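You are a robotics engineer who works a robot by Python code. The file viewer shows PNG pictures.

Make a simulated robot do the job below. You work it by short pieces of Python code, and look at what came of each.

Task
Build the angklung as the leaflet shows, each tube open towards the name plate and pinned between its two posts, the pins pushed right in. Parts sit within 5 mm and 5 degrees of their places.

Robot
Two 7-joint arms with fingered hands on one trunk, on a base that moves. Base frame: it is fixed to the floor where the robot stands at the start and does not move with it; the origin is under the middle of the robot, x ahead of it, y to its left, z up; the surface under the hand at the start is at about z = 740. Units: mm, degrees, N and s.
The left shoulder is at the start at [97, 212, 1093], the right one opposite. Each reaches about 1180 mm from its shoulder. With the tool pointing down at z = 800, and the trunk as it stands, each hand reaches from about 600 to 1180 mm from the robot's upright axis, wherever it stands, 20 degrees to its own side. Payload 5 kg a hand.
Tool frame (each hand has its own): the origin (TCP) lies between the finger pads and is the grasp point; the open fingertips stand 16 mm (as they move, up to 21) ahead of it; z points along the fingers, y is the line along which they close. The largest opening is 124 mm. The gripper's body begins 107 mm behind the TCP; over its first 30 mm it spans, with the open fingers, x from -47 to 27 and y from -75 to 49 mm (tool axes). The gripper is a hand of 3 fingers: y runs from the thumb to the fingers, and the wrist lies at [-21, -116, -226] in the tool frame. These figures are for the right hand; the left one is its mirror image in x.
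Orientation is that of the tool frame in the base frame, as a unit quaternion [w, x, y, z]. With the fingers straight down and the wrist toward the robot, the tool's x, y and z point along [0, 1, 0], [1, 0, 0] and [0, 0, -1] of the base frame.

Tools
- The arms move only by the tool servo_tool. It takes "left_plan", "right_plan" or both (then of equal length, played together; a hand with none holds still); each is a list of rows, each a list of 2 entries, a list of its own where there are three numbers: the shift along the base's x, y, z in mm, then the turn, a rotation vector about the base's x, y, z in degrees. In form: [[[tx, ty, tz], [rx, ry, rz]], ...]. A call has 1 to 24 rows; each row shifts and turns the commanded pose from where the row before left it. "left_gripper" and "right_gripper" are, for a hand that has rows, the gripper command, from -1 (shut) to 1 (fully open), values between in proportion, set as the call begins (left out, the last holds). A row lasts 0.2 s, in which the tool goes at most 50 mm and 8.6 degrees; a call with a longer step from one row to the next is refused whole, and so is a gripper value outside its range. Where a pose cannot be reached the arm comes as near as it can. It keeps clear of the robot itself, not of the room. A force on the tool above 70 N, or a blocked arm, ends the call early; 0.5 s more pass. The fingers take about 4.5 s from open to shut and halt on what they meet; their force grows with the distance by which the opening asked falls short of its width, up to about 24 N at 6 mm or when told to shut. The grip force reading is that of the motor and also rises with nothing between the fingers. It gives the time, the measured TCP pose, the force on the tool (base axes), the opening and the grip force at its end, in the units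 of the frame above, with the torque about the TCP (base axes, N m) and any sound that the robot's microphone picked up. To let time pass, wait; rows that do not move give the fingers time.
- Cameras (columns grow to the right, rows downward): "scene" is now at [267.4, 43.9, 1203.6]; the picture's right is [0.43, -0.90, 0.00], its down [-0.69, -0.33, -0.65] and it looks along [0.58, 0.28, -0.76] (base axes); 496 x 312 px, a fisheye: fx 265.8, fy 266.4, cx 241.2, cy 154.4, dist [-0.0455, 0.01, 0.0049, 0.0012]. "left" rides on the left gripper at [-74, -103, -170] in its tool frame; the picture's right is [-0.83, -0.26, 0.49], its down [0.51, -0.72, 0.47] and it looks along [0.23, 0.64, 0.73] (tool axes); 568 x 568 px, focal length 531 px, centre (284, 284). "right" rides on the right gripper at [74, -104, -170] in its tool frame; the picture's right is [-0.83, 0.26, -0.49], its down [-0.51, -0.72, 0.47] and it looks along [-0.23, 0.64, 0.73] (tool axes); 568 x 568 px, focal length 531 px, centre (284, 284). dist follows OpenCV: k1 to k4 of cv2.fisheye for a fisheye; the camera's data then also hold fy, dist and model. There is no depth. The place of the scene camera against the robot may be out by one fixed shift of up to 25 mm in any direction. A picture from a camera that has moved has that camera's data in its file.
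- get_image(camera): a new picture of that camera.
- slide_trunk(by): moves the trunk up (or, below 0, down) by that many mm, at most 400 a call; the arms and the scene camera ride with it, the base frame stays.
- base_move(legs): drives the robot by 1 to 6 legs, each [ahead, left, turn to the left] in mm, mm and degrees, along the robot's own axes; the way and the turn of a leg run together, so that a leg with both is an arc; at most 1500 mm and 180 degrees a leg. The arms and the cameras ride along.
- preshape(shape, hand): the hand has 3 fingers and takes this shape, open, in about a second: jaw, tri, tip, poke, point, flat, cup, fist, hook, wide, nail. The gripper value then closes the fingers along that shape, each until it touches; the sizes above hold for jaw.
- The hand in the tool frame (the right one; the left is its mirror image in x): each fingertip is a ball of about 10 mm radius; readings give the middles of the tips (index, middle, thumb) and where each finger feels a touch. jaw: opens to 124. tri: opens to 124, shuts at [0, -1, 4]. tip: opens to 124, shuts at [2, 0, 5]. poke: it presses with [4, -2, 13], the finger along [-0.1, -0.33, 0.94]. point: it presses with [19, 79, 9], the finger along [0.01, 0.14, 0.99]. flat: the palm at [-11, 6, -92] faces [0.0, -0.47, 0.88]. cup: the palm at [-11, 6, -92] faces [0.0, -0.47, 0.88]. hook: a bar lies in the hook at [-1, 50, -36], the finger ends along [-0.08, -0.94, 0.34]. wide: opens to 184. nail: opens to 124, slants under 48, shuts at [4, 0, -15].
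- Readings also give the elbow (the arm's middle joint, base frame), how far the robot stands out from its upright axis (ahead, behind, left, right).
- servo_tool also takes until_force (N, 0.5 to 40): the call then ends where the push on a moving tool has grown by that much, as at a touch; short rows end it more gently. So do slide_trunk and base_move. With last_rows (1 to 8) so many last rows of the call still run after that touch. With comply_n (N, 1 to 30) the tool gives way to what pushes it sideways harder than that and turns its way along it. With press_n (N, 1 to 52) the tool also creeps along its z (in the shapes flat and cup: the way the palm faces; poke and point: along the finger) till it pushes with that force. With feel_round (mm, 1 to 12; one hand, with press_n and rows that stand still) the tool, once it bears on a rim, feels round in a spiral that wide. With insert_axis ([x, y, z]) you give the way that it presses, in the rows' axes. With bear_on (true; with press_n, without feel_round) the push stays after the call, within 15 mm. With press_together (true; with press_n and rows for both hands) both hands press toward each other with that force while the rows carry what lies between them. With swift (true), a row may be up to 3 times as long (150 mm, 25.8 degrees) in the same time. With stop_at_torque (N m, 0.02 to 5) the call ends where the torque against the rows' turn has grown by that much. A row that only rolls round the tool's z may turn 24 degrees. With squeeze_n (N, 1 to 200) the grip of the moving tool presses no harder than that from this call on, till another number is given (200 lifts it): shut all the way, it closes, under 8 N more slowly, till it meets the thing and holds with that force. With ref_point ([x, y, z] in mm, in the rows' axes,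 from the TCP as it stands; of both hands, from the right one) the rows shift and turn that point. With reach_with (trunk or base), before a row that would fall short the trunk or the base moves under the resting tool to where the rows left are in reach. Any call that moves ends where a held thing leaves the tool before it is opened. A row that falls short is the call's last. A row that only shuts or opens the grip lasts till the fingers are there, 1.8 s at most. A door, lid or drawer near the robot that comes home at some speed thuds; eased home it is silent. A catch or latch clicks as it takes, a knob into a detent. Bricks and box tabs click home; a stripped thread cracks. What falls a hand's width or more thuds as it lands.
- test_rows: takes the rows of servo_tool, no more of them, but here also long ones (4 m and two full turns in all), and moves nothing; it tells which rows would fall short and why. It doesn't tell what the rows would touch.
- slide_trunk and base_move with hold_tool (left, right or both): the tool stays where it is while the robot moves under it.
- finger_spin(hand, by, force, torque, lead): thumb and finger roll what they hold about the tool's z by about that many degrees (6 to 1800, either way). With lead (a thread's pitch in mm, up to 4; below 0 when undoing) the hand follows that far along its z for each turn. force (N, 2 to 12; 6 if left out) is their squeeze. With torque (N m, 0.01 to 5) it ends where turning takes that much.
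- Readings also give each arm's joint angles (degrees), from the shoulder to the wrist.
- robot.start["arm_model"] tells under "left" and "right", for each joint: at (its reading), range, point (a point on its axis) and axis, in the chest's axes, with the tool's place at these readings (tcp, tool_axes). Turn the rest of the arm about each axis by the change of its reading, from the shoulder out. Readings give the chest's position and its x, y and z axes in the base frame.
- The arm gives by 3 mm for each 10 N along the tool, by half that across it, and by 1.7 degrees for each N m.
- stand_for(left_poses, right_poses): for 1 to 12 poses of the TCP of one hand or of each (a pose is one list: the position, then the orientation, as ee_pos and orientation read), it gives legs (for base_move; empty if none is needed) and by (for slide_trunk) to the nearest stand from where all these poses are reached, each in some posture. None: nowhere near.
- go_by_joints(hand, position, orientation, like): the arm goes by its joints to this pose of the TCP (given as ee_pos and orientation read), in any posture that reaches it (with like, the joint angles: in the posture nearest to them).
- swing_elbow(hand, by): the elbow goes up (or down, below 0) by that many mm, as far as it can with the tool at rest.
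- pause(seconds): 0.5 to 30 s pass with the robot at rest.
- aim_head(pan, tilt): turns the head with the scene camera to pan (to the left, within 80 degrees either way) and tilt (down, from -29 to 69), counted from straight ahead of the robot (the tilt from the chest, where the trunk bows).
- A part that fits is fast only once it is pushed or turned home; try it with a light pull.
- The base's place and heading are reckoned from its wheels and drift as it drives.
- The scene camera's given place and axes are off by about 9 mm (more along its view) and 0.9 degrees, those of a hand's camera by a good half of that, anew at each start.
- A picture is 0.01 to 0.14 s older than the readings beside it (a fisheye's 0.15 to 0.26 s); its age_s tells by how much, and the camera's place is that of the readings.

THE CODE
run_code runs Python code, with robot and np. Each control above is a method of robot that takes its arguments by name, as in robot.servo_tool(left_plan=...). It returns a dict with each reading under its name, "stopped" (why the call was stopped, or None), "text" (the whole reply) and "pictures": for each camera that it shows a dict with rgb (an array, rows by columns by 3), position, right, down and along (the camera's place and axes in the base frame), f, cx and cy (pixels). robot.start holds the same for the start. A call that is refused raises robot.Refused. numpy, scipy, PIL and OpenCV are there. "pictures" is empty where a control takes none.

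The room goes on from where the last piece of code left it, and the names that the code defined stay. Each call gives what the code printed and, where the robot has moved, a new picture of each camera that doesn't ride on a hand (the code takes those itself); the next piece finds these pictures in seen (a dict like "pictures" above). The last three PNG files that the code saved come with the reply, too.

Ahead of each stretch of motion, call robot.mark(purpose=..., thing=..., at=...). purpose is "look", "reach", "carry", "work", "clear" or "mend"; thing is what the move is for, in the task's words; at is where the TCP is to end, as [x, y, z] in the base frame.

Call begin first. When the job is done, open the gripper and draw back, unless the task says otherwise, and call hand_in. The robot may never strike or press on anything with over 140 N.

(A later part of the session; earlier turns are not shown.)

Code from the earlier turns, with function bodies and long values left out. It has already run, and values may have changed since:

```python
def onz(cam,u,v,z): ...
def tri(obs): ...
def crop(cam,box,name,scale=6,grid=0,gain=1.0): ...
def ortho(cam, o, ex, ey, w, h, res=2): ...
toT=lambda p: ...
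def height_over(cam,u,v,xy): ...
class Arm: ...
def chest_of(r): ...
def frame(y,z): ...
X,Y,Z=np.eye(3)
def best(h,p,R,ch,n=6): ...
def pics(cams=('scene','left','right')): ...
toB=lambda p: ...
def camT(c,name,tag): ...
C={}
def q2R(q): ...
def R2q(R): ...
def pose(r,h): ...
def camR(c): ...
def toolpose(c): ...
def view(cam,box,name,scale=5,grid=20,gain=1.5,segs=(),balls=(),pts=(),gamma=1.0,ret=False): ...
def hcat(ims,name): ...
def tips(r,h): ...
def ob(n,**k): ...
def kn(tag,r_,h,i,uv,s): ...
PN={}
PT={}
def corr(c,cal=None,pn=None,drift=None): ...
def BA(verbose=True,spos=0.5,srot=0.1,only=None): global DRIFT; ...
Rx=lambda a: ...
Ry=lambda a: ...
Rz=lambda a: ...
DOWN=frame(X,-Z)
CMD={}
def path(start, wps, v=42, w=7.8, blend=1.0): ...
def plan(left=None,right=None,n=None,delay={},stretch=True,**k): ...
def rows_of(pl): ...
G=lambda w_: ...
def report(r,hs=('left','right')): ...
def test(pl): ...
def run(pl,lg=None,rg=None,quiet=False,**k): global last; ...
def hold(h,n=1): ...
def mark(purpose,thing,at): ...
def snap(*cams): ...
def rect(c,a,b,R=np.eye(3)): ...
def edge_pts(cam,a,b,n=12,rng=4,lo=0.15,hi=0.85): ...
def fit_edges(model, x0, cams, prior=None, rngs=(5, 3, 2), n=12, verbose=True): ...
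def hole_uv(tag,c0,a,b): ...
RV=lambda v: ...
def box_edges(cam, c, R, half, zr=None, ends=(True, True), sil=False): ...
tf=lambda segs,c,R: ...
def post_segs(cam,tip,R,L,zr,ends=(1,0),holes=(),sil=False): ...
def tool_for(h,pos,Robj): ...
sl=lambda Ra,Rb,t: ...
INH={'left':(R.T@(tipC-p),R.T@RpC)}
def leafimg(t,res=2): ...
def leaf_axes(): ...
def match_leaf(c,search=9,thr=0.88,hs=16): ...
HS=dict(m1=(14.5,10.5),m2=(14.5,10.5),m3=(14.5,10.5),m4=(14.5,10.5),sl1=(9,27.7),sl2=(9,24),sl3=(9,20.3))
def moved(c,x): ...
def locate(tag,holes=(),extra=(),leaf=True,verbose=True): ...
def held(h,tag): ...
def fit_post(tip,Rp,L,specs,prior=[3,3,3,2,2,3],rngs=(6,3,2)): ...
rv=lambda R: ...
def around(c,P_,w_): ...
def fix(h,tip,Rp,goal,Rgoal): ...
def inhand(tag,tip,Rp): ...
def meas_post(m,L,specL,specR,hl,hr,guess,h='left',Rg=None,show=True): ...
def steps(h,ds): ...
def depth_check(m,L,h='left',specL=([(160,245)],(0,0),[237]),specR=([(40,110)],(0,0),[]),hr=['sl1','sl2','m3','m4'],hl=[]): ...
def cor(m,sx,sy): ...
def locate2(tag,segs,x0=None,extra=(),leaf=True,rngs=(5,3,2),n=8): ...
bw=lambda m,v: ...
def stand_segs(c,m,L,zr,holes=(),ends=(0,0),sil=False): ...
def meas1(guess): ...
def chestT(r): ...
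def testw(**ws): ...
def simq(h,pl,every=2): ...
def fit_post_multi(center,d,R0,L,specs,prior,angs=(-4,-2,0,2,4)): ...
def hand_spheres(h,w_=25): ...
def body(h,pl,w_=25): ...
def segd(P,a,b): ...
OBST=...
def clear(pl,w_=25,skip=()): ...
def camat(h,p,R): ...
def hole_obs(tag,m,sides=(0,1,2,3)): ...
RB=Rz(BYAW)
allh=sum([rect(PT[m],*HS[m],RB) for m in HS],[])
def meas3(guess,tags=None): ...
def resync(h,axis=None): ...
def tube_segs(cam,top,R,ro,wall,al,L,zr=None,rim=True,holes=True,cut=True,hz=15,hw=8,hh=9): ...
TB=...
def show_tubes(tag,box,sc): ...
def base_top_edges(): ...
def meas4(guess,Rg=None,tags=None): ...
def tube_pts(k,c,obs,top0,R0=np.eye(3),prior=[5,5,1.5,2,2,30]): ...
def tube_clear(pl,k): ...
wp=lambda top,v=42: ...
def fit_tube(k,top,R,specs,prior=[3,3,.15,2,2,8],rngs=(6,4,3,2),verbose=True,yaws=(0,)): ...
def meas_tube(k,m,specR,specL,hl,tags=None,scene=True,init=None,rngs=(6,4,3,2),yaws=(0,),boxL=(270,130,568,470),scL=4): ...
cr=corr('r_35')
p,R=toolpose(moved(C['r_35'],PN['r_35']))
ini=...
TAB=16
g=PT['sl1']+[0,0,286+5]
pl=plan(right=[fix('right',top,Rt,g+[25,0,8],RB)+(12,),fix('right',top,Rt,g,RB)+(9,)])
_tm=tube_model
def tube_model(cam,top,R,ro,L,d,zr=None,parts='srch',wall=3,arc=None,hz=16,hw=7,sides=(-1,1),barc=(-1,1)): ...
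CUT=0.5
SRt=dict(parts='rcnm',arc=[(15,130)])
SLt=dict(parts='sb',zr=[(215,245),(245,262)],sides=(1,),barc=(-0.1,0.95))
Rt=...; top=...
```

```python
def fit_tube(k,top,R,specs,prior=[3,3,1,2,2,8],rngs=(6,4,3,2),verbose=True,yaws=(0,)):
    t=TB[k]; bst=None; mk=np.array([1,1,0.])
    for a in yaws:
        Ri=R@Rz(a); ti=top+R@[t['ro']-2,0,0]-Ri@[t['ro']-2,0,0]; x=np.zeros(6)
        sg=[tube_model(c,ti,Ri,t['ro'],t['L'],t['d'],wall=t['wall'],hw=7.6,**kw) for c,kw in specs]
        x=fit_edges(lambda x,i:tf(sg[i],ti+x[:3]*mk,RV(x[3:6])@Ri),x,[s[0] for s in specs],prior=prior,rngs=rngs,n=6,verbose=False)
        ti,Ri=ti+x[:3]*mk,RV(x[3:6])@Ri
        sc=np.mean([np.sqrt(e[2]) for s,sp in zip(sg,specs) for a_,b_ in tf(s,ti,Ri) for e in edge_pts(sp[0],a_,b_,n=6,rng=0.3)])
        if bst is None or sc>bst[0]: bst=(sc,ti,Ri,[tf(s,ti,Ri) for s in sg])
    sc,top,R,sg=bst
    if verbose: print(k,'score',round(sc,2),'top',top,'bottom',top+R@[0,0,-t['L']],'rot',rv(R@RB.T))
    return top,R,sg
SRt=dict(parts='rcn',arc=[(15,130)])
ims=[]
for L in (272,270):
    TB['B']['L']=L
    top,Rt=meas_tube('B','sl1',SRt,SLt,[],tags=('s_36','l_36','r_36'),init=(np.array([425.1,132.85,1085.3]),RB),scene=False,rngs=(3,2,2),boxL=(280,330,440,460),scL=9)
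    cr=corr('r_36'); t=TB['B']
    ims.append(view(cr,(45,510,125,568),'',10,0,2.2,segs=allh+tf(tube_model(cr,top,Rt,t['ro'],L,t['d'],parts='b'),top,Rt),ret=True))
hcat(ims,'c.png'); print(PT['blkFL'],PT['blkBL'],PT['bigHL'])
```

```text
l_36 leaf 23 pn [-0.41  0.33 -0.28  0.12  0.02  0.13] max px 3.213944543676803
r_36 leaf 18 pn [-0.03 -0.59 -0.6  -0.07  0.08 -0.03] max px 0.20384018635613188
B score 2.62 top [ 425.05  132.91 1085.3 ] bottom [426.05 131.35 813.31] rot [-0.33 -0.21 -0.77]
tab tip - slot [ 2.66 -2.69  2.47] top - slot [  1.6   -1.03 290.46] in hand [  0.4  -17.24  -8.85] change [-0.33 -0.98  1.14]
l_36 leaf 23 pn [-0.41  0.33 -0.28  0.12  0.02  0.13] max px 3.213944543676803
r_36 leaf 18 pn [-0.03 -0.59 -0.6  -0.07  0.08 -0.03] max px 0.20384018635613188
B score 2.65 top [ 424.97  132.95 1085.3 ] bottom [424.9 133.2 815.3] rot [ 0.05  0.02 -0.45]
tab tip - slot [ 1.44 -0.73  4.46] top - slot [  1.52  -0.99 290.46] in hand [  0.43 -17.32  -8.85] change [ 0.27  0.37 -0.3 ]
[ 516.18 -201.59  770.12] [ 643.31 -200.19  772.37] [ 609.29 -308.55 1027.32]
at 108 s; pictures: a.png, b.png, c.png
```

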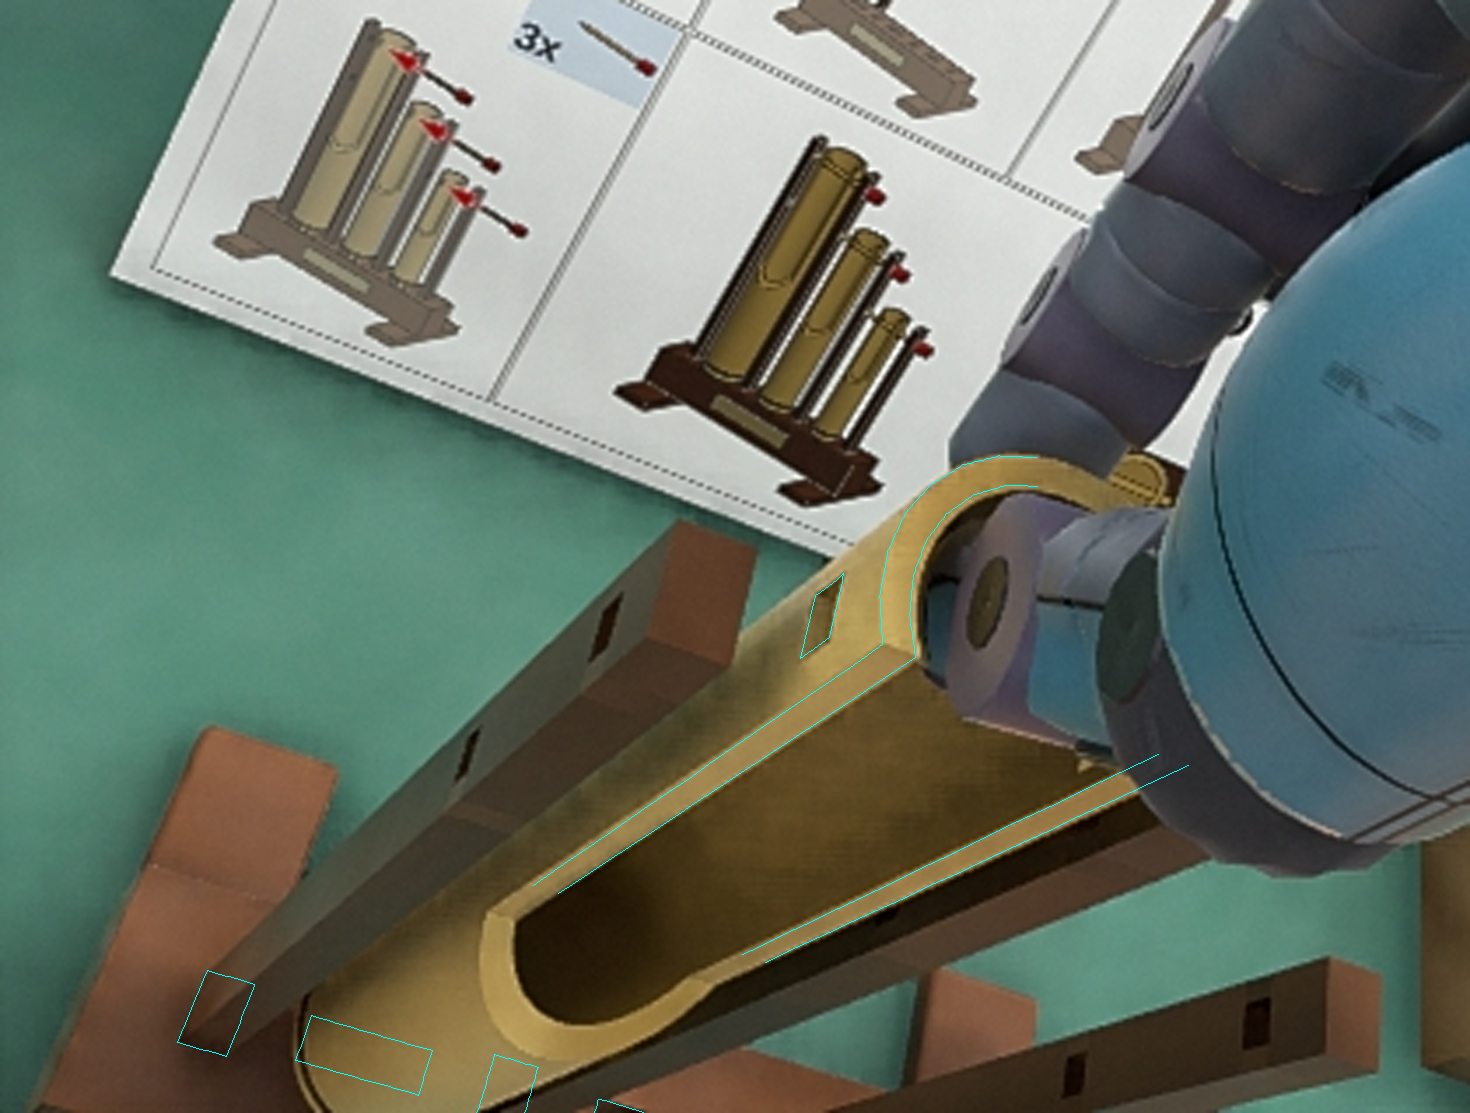

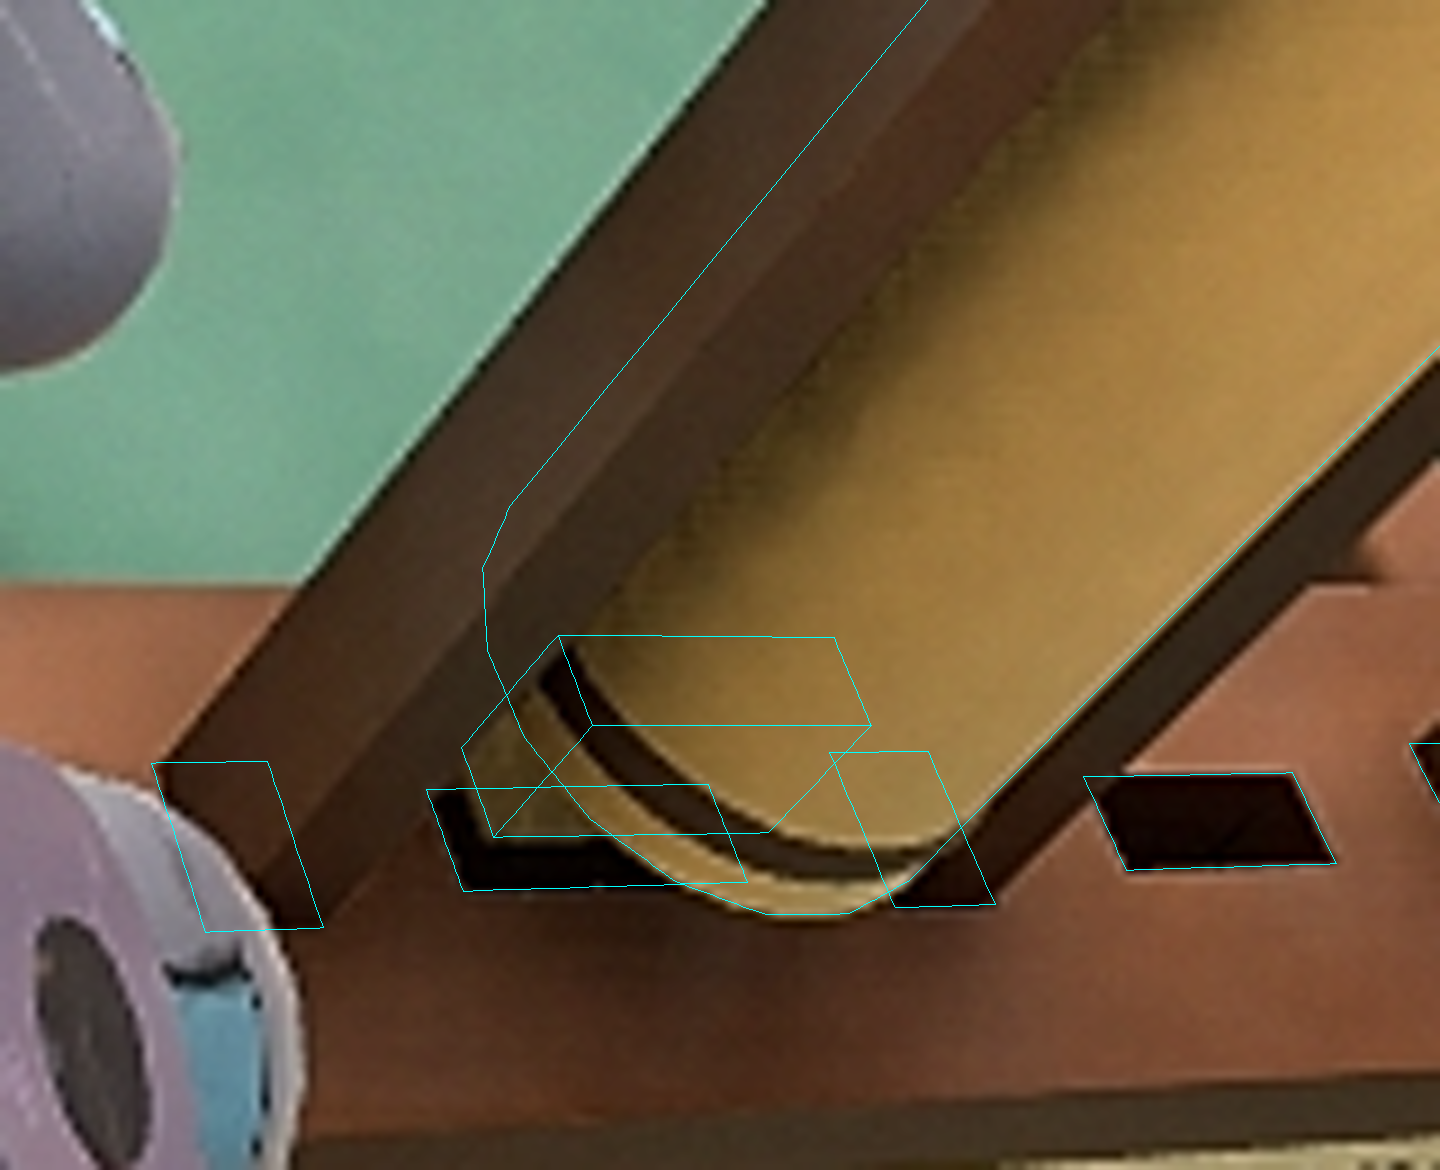

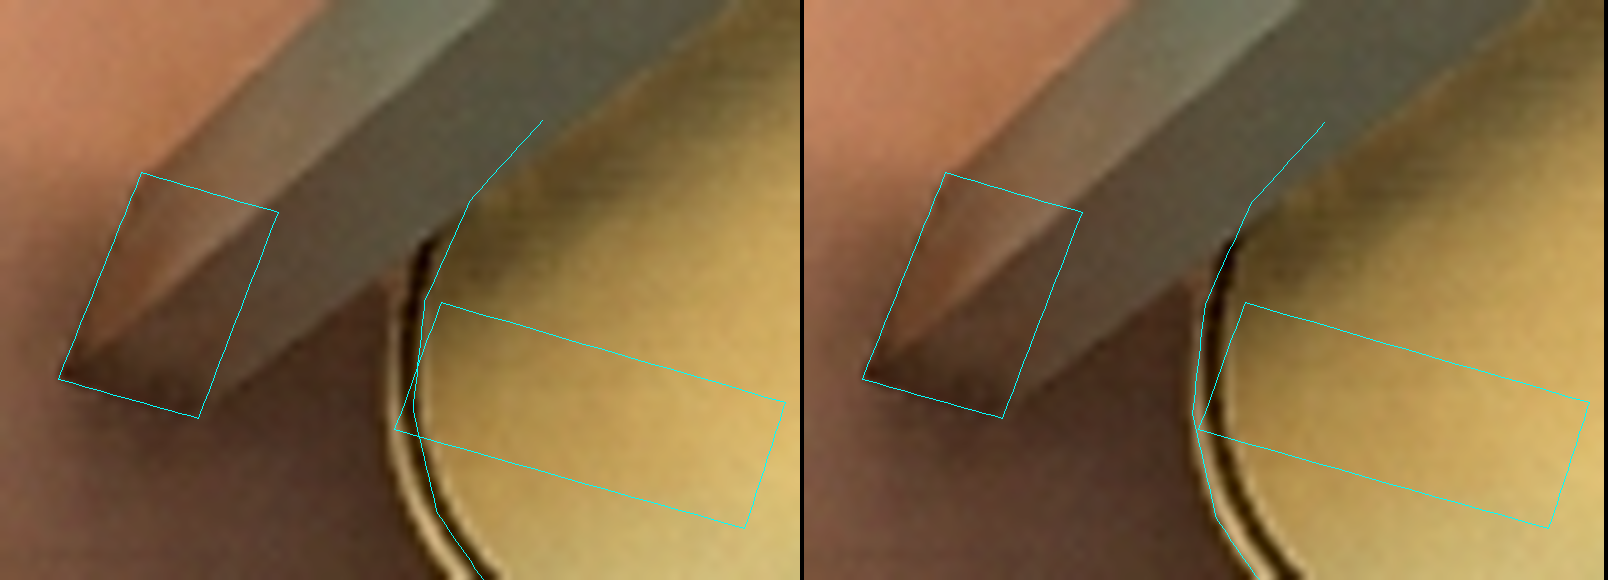

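```python
r=run(steps('right',[[-1.3,0.6,-1.2],[0,0,-2],[0,0,-2],[0,0,-3],[0,0,-4],[0,0,-4],[0,0,-3],[0,0,-1.5],[0,0,-1]]),until_force=2.5)
if r['stopped']: resync('right',Z)
top,Rt=meas_tube('B','sl1',SRt,SLt,[],scene=False,rngs=(4,3,2),boxL=(280,330,440,460),scL=9)
```

```text
t 109.1 stopped: stopped in row 3 (right hand): the force on the tool changed by as much as was asked; the commanded pose now lies on the row's line, as far along as the tool got
  right pos [ 441.41  131.94 1076.1 ] err [ 0.47  0.32 20.75] rot err [ 0.23  0.38 -0.43] F [ 0.57 -0.57  1.2 ] M [ 0.01 -0.02  0.  ] w 2.7 gf 12.7
    q [140.3, 21.9, -81.0, 108.2, 67.3, -99.1, 88.2] elbow [ 268. -314. 1214.] tips [[2.5, 9.9, 5.0], [-14.2, -2.6, -70.8], [0.8, -10.0, 2.6]]
  | right_touch: [[2.1, 2.8, 3.9], -, [0.8, -2.4, 3.2]]
  | right joints allow a turn about the tool's z of: [110.0, -230.0]
  | stopped in row 3 (right hand): the force on the tool changed by as much as was asked; the commanded pose now lies on the row's line, as far along as the tool got
['s_37', 'l_37', 'r_37']
l_37 leaf 23 pn [-0.42  0.32 -0.28  0.11  0.02  0.13] max px 3.295020688779914
r_37 leaf 18 pn [ 0.23 -0.74 -0.29  0.01 -0.03 -0.08] max px 0.17624737930668744
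B score 2.66 top [ 423.8   133.23 1084.28] bottom [421.32 131.41 814.3 ] rot [-0.39  0.52 -0.67]
tab tip - slot [-2.27 -2.64  3.46] top - slot [  0.35  -0.72 289.45] in hand [  0.3  -17.06  -8.84] change [ 0.46 -0.45  0.18]
at 109 s; pictures: scene, a.png, b.png
```

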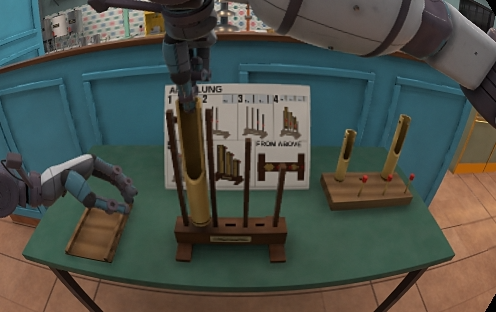

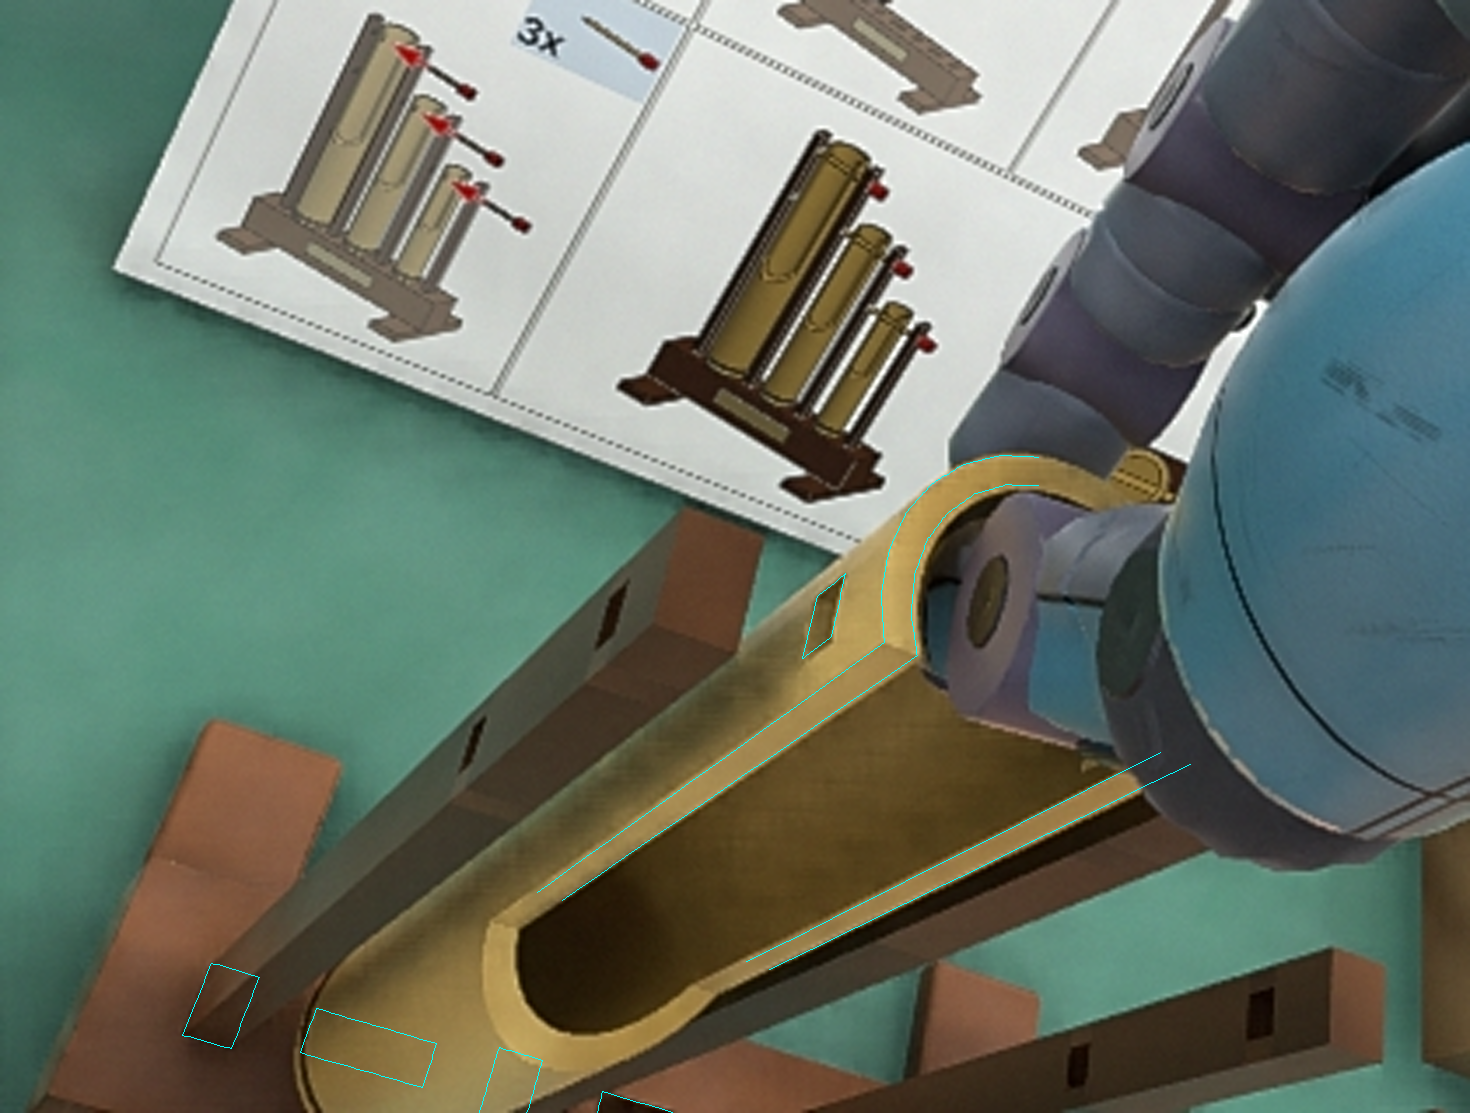

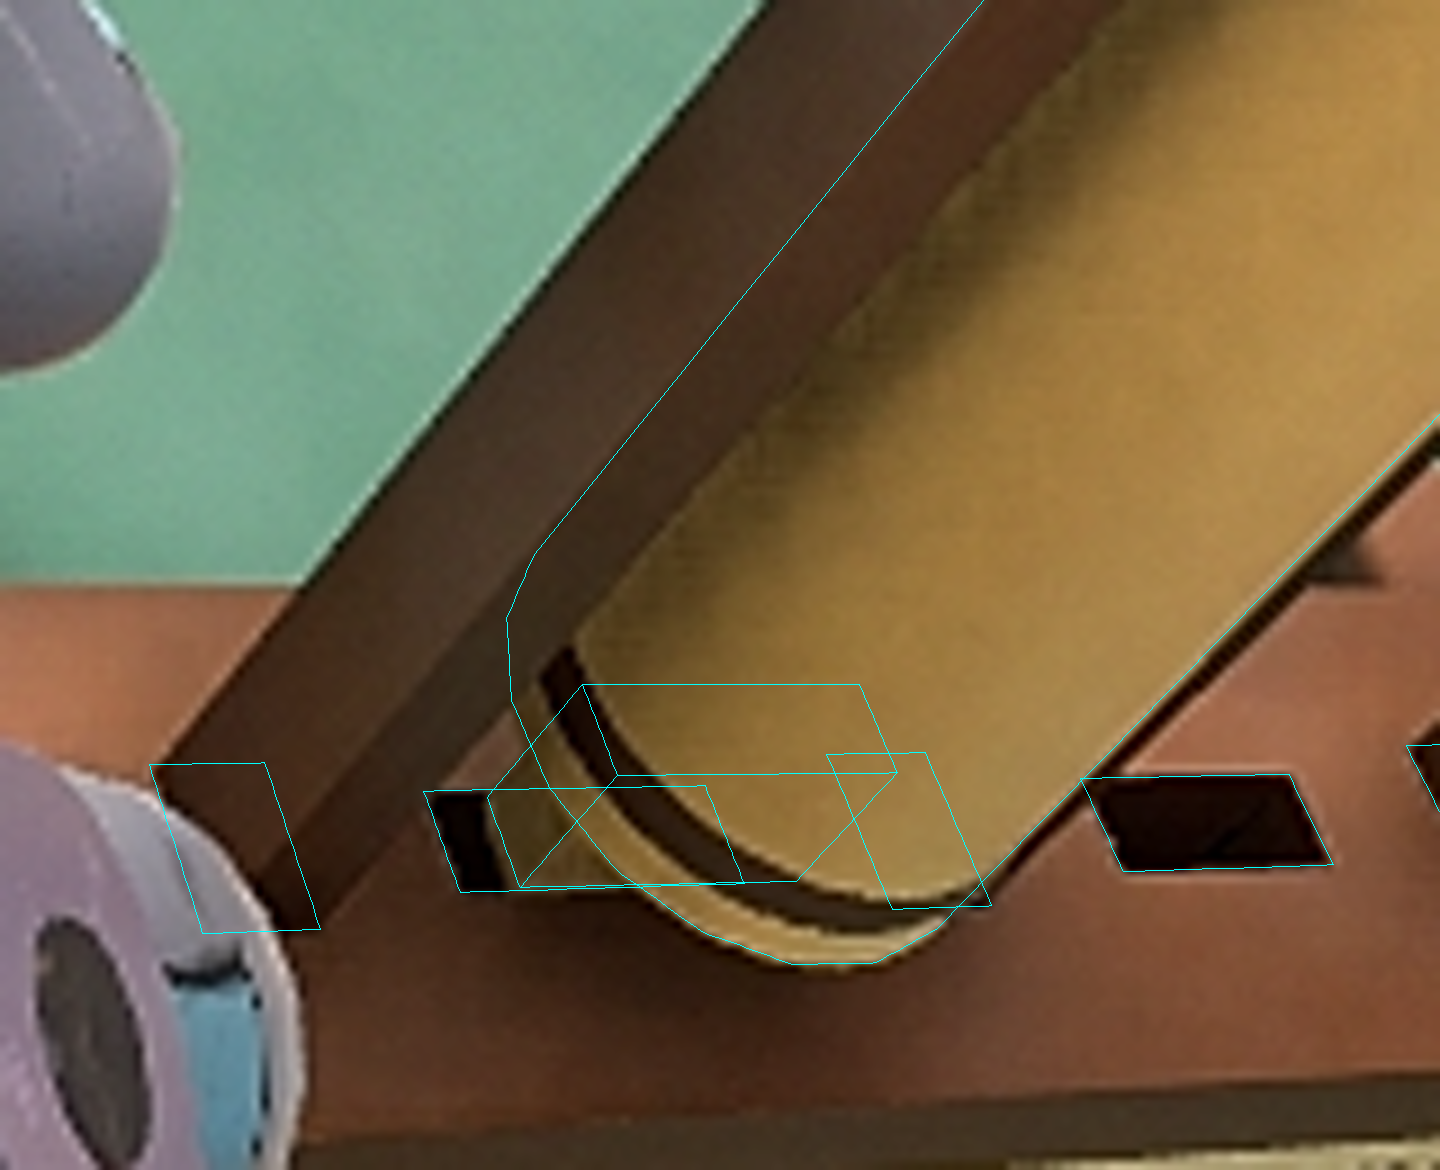

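```python
TAB=19.5
r=run(steps('right',[[0,0,1.7],[0.5,1.0,0.8],[0,0,0],[0,0,0]]))
top,Rt=meas_tube('B','sl1',SRt,SLt,[],scene=False,rngs=(5,3,2),boxL=(280,330,440,460),scL=5)
os_=__import__('os'); os_.rename('b.png','c.png')
top,Rt=meas_tube('B','sl1',SRt,SLt,[],scene=False,rngs=(5,3,2),boxL=(280,330,440,460),scL=5)
os_.remove('a.png')
```

```text
t 109.9 stopped: None
  right pos [ 441.79  132.56 1079.1 ] err [ 0.35 -0.06  0.5 ] rot err [ 0.23  0.38 -0.43] F [ 0.46  0.91 -1.2 ] M [-0.04  0.    0.  ] w 2.8 gf 12.3
    q [140.4, 21.7, -80.8, 108.0, 67.4, -99.2, 88.2] elbow [ 270. -314. 1215.] tips [[2.5, 9.9, 5.0], [-14.2, -2.6, -70.8], [0.8, -10.0, 2.6]]
  | left_mean force: [-0.3, 0.28, 0.18]
  | right_mean force: [-0.06, -0.56, -0.44]
  | right_touch: [[1.7, 3.5, 4.5], -, [1.3, -1.4, 3.3]]
  | right joints allow a turn about the tool's z of: [110.0, -230.0]
['s_38', 'l_38', 'r_38']
l_38 leaf 23 pn [-0.49  0.37 -0.28  0.11  0.02  0.13] max px 3.2768643014170493
r_38 leaf 18 pn [ 0.06 -0.49 -0.34 -0.11 -0.01  0.04] max px 0.16620407169784812
B score 2.59 top [ 423.43  133.99 1086.51] bottom [425.54 133.72 816.52] rot [-0.06 -0.45 -0.03]
tab tip - slot [ 2.24 -0.24  2.18] top - slot [ -0.02   0.05 291.67] in hand [  0.42 -17.64  -8.87] change [-0.98  0.43 -0.59]
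['s_39', 'l_39', 'r_39']
l_39 leaf 23 pn [-0.48  0.37 -0.28  0.11  0.02  0.13] max px 3.276290399407003
r_39 leaf 18 pn [ 0.06 -0.48 -0.34 -0.11 -0.01  0.04] max px 0.167373644296589
B score 2.68 top [ 423.42  133.97 1086.51] bottom [425.54 133.71 816.51] rot [-0.06 -0.45 -0.06]
tab tip - slot [ 2.24 -0.25  2.18] top - slot [ -0.03   0.03 291.67] in hand [  0.4  -17.65  -8.87] change [-0.    0.    0.02]
at 110 s; pictures: scene, c.png, b.png
```

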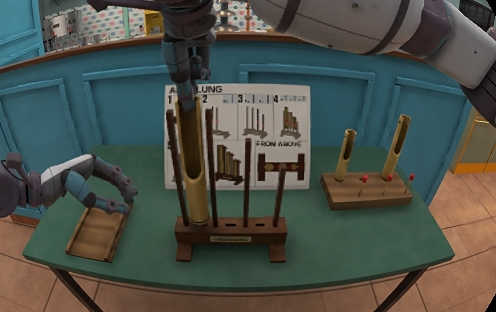

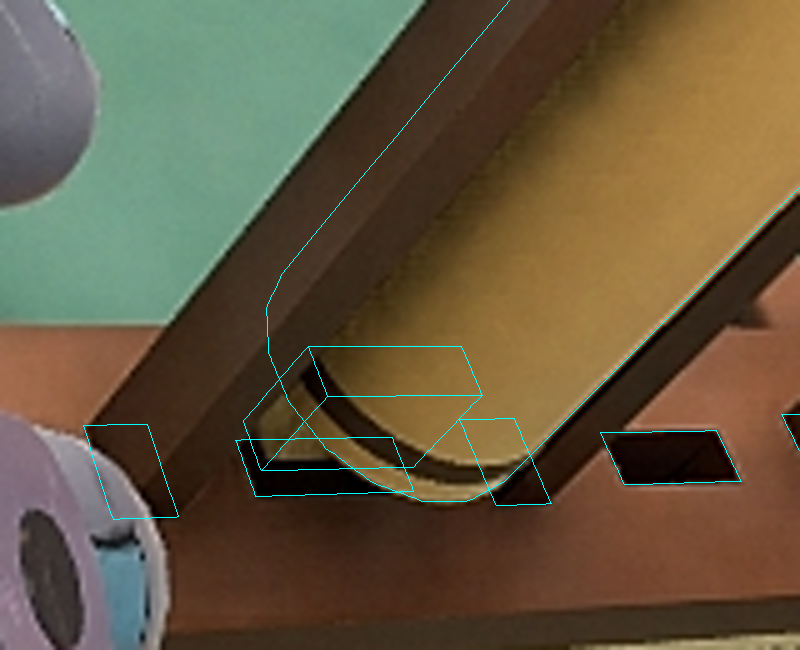

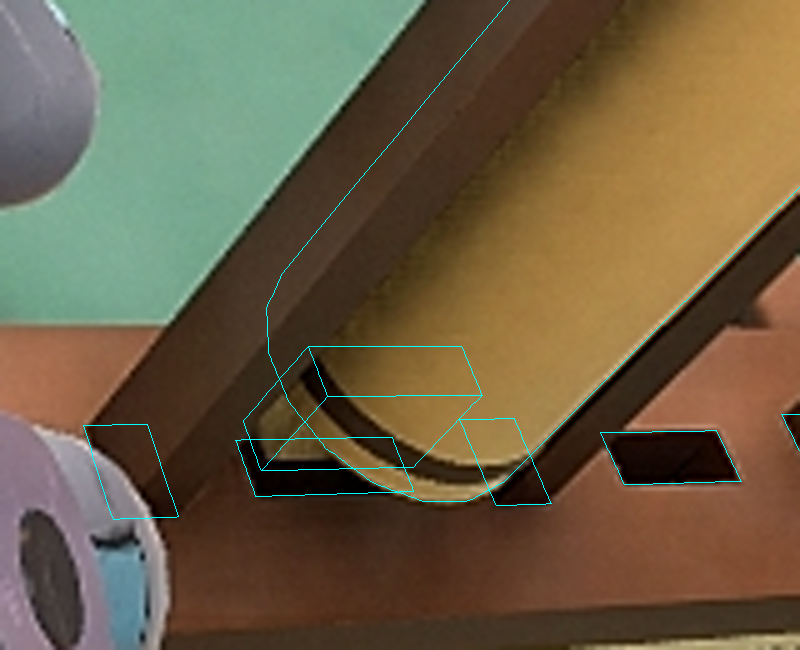

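```python
def quick_tube(k,m,specL=None,specR=None):
    tl,tr=snap('left','right'); cl=locate(tl,[],verbose=False); cr=locate(tr,[],verbose=False)
    top,Rt=held('right',tr)
    top,Rt,sg=fit_tube(k,top,Rt,[(cr,specR or SRt),(cl,specL or SLt)],rngs=(4,3,2),verbose=False)
    INH['right']=inhand(tr,top,Rt); print('tab',top+Rt@[0,0,-TB[k]['L']-TAB]-PT[m],'top',top-PT[m],'rot',rv(Rt@RB.T))
    hcat([view(cl,around(cl,PT[m]+[0,0,12],40),'',9,0,1.6,segs=sg[1]+allh,ret=True),view(cr,(60,350,360,568),'',3,0,1.5,segs=sg[0],ret=True)],'a.png')
    return top,Rt
for s_ in (0.5,0.6):
    last=robot.pause(seconds=s_); top,Rt=quick_tube('B','sl1')
```

```text
['l_40', 'r_40']
tab [-0.76 -0.94  2.18] top [  0.26   0.06 291.68] rot [-0.2   0.2  -0.38]
['l_41', 'r_41']
tab [ 1.71 -0.23  2.17] top [  0.04   0.11 291.66] rot [-0.07 -0.33 -0.43]
at 111 s; pictures: scene, a.png
```

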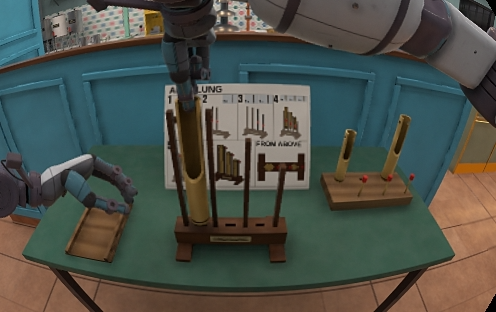

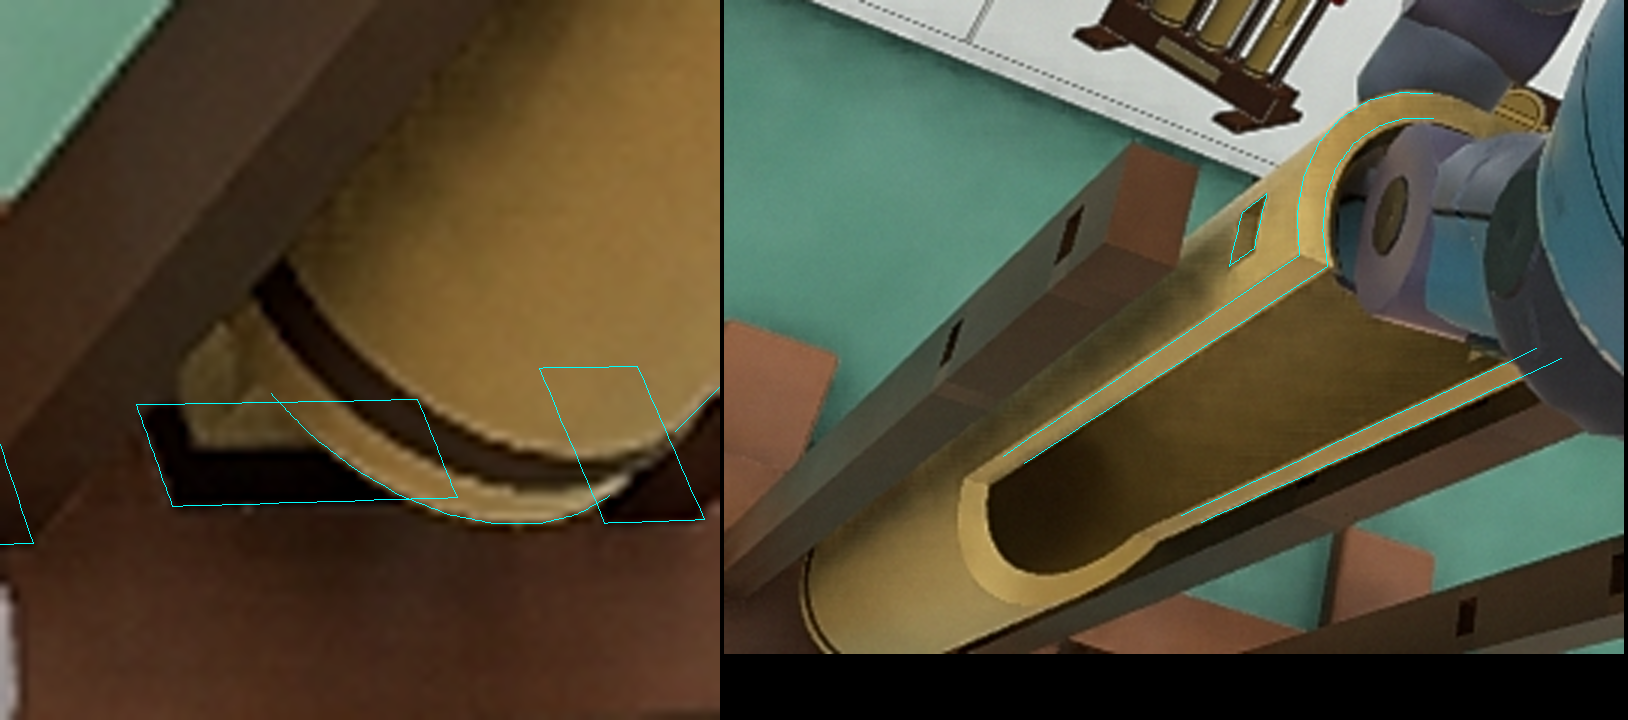

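```python
r=run(steps('right',[[-0.2,0.3,-0.7],[-0.2,0.3,-0.8]]+[[0,0,-0.8]]*4+[[0,0,-1.5],[0,0,-3],[0,0,-4],[0,0,-4],[0,0,-3],[0,0,-1.5],[0,0,-1]]),until_force=3)
if r['stopped']: resync('right',Z)
top,Rt=quick_tube('B','sl1')
```

```text
t 113.8 stopped: None
  right pos [ 441.18  134.08 1057.3 ] err [0.13 0.86 1.4 ] rot err [ 0.23  0.38 -0.43] F [0.32 0.02 1.  ] M [ 0.02 -0.03  0.01] w 2.8 gf 13.1
    q [138.8, 21.8, -81.6, 109.1, 65.7, -98.7, 89.3] elbow [ 272. -313. 1203.] tips [[2.5, 9.9, 5.0], [-14.2, -2.6, -70.8], [1.0, -8.6, 3.2]]
  | right_touch: [[1.8, 3.4, 4.1], -, [0.2, -1.3, 3.3]]
  | right joints allow a turn about the tool's z of: [110.0, -240.0]
['l_42', 'r_42']
tab [  2.37  -3.87 -19.41] top [ -0.09   1.39 270.03] rot [-1.04 -0.49 -0.19]
at 114 s; pictures: scene, a.png
```

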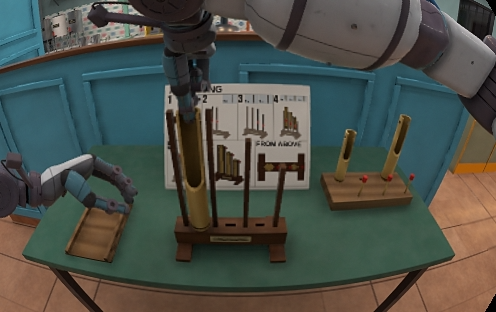

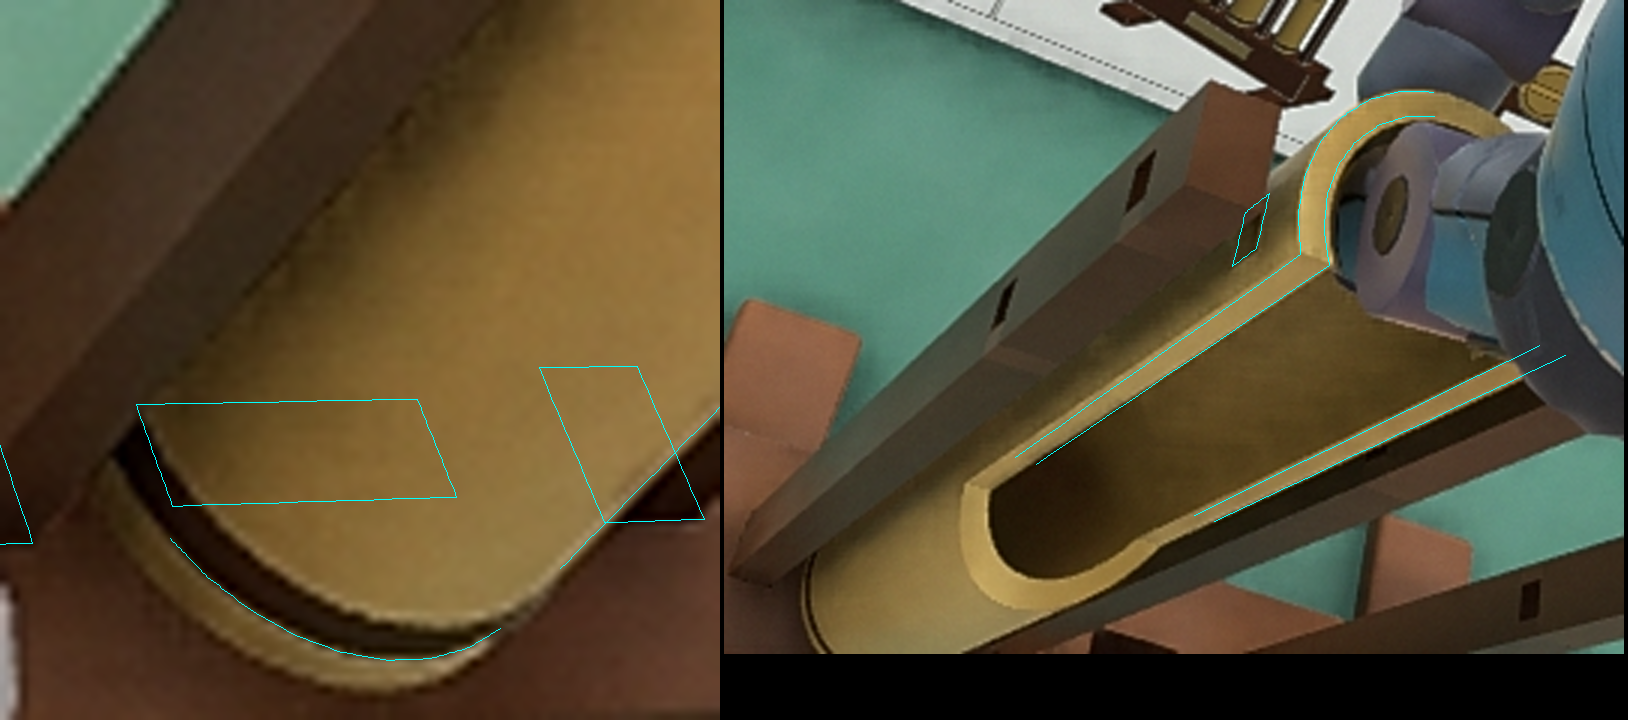

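```python
mark('clear','large tube',CMD['right'][0]+[0,0,40])
run(hold('right',1),rg=G(14),quiet=True); print(last['right_grip_width'],last['right_fingertips'])
OBST['TB']=(PT['sl1'],PT['sl1']+[0,0,255],21)
mark('reach','medium tube',[626.5,-417,979])
p0,_=CMD['right']
pl=plan(right=[(p0+[0,0,38],None,14),([520,-100,1100],DOWN),([620,-400,1060],DOWN),([626.5,-417.5,1018],DOWN,18)])
test(pl); clear(pl,14); run(pl)
ts,tl,tr=snap('scene','left','right'); cr=locate(tr,[]); cl=locate(tl,[])
TB['M'].update(ro=17.7,d=7.1,L=215)
top,Rt,sg=fit_tube('M',TB['M']['top'],np.eye(3),[(cr,dict(parts='rcns',arc=[(10,130),(-130,-100)]))],prior=[3,3,1,.3,.3,3]); print(toolpose(C[tr])[0],pose(last,'right')[0])
view(cr,(60,330,380,568),'a.png',4,0,1.4,segs=sg[0],balls=tips(last,'right')[::2])
t=TB['B']; view(cl,(270,130,568,470),'b.png',3,0,1.6,segs=tf(tube_model(cl,PT['sl1']+[0,0,270],RB,t['ro'],270,t['d'],wall=3.5,parts='sbc'),PT['sl1']+[0,0,270],RB))
```

```text
12.5 [[2.7, 17.8, 4.6], [-12.7, -3.4, -64.1], [-0.1, -17.2, 3.8]]
21 rows: every row is in reach
right fingertips at the last pose, as now bent (base frame): [[731.0, -227.0, 1012.0], [716.0, -248.0, 1081.0], [699.0, -239.0, 1014.0]]
right [(-29, 'TB', 0, 10), (6, 'tM', 21, 10), (13, 'p1', 0, 10), (14, 'p2', 4, 10)]
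arms 160.0 (np.int64(0), np.int64(2), np.int64(10))
t 120.0 stopped: None
  right pos [ 626.08 -416.46 1019.9 ] err [-0.42  1.04  1.9 ] rot err [ 0.09  0.07 -0.23] F [-0.33  0.3   0.9 ] M [ 0.02  0.   -0.01] w 13.3 gf 0.1
    q [128.5, 58.8, -76.1, 80.2, 75.4, -71.7, 21.6] elbow [ 102. -558. 1118.] tips [[3.5, 15.6, 5.0], [-12.2, -4.7, -57.0], [0.2, -18.2, 4.8]]
  | right joints allow a turn about the tool's z of: [140.0, -90.0]
['s_43', 'l_43', 'r_43']
l_43 leaf 23 pn [-0.38  0.32 -0.29  0.12  0.02  0.13] max px 3.301398037861759
M score 2.71 top [ 611.84 -413.95  987.  ] bottom [ 608.03 -410.75  772.06] rot [0.86 1.01 1.34]
[ 626.01 -415.38 1018.42] [ 626.08 -416.46 1019.9 ]
at 120 s; pictures: scene, a.png, b.png
```

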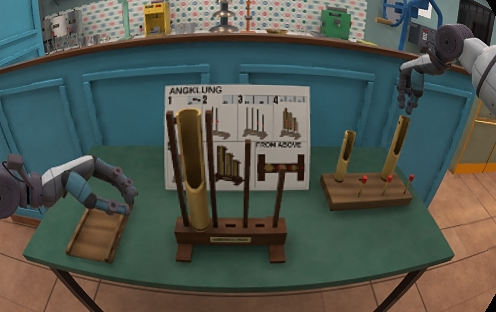

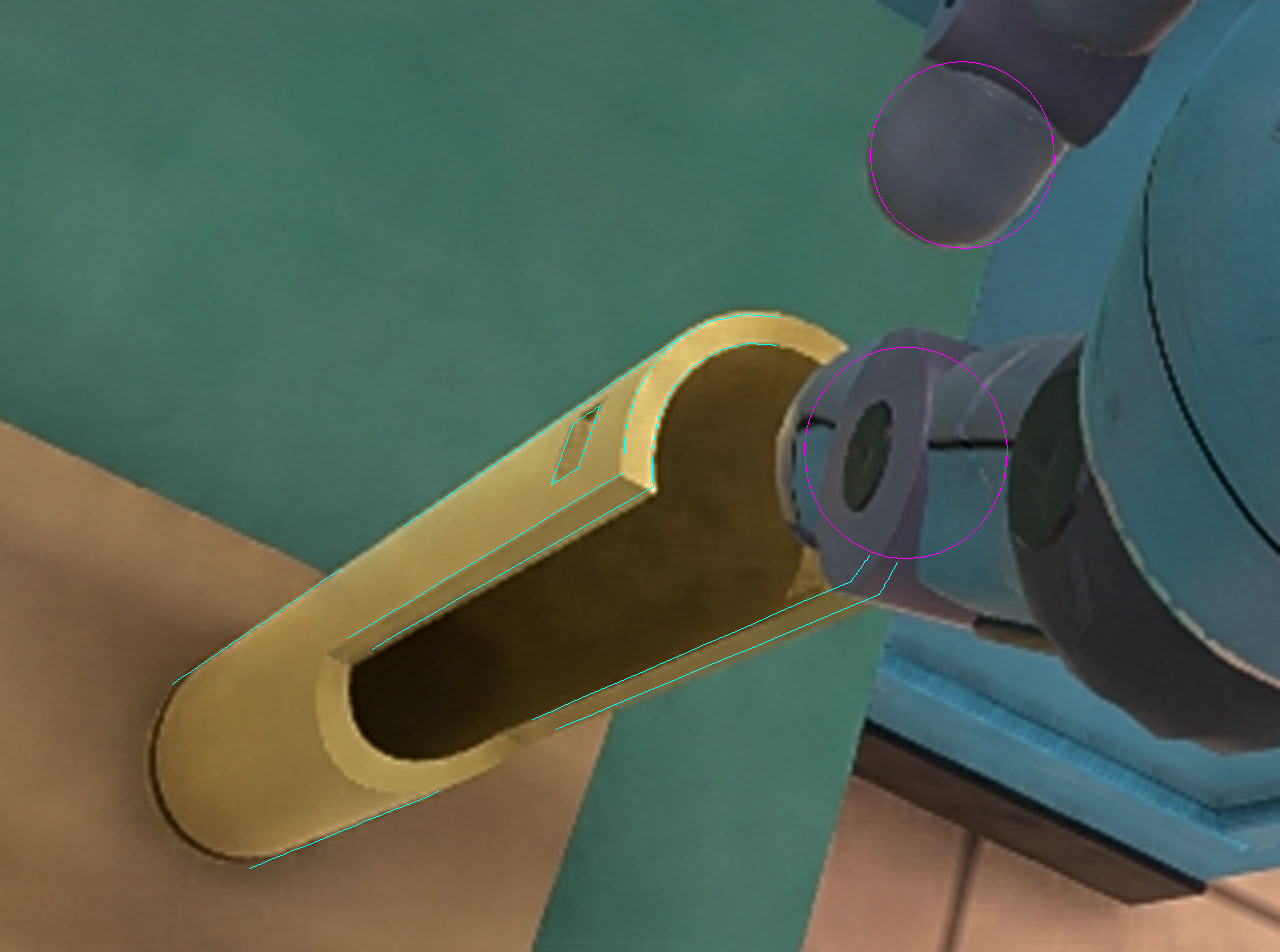

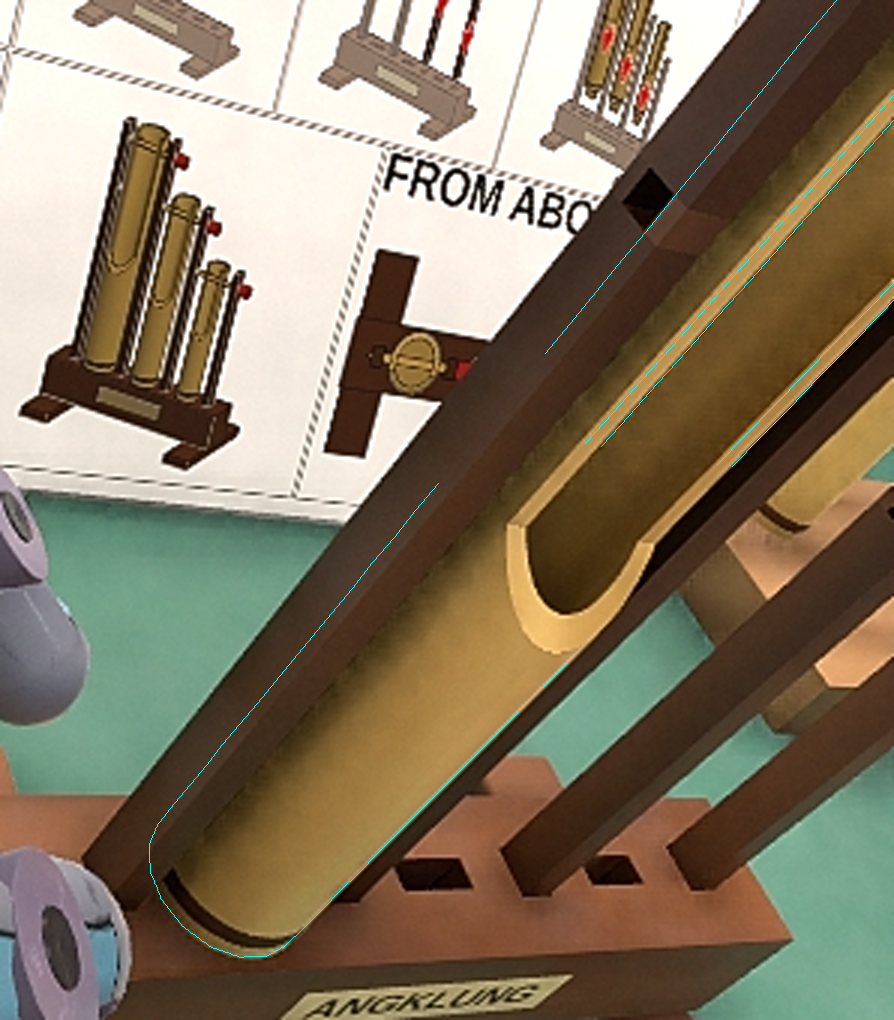

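```python
p0,_=CMD['right']
r=run(plan(right=[(p0+[1.1,-0.2,-12],Rz(0.6)@DOWN),(p0+[1.1,-0.2,-39.6],None)],v=11),quiet=True); print(toT(last['right_wrist_force']))
if np.linalg.norm(last['right_wrist_force'])<2.5:
    run(hold('right',1),rg=-1,squeeze_n=12)
tr,=snap('right'); view(corr(tr),(60,300,380,568),'a.png',3.5,0,1.4)
INH['right']=(np.array([0.5,-14.6,-8.5]),DOWN.T@RV([-0.6,1.2,5.5]))
del OBST['tM']
pl=plan(right=[(CMD['right'][0]+[0,0,28],None,10),(CMD['right'][0]+[-15,0,100],None,28),wp([520,-350,1090]),wp([500,-100,1070]),wp([492,40,1045]),wp([470,68,1040],16)])
test(pl); clear(pl,4); tube_clear(pl,'M')
```

```text
[-0.06 -0.6   0.3 ]
t 122.9 stopped: None
  right pos [ 628.43 -418.46  979.  ] err [ 0.83 -0.76  0.6 ] rot err [ 0.09  0.07 -0.25] F [-0.22 -0.04 -0.1 ] M [ 0.03 -0.02 -0.04] w 0.0 gf 12.0
    q [127.7, 59.7, -79.0, 81.2, 75.7, -67.9, 22.1] elbow [ 100. -562. 1107.] tips [[3.1, 9.0, 5.2], [-12.6, -4.2, -64.0], [-0.6, -9.8, 2.6]]
  | left_mean force: [-0.07, -0.22, 0.01]
  | right_mean force: [0.0, 0.11, 0.05]
  | right_touch: [[0.3, 2.7, 5.2], -, [-0.1, -2.4, 2.9]]
  | right joints allow a turn about the tool's z of: [140.0, -100.0]
['r_44']
22 rows: every row is in reach
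right fingertips at the last pose, as now bent (base frame): [[457.0, 198.0, 1027.0], [445.0, 179.0, 1096.0], [439.0, 192.0, 1028.0]]
right [(11, 'p2', 22, 12), (32, 'TB', 22, 12), (40, 'p3', 22, 11), (71, 'p1', 22, 12)]
arms 213.0 (np.int64(22), np.int64(2), np.int64(10))
[((18, 8), 'pin1'), ((20, 11), 'pin0'), ((21, 22), 'base'), ((30, 22), 'p2'), ((31, 22), 'p3'), ((42, 22), 'TB')]
at 123 s; pictures: scene, a.png
```

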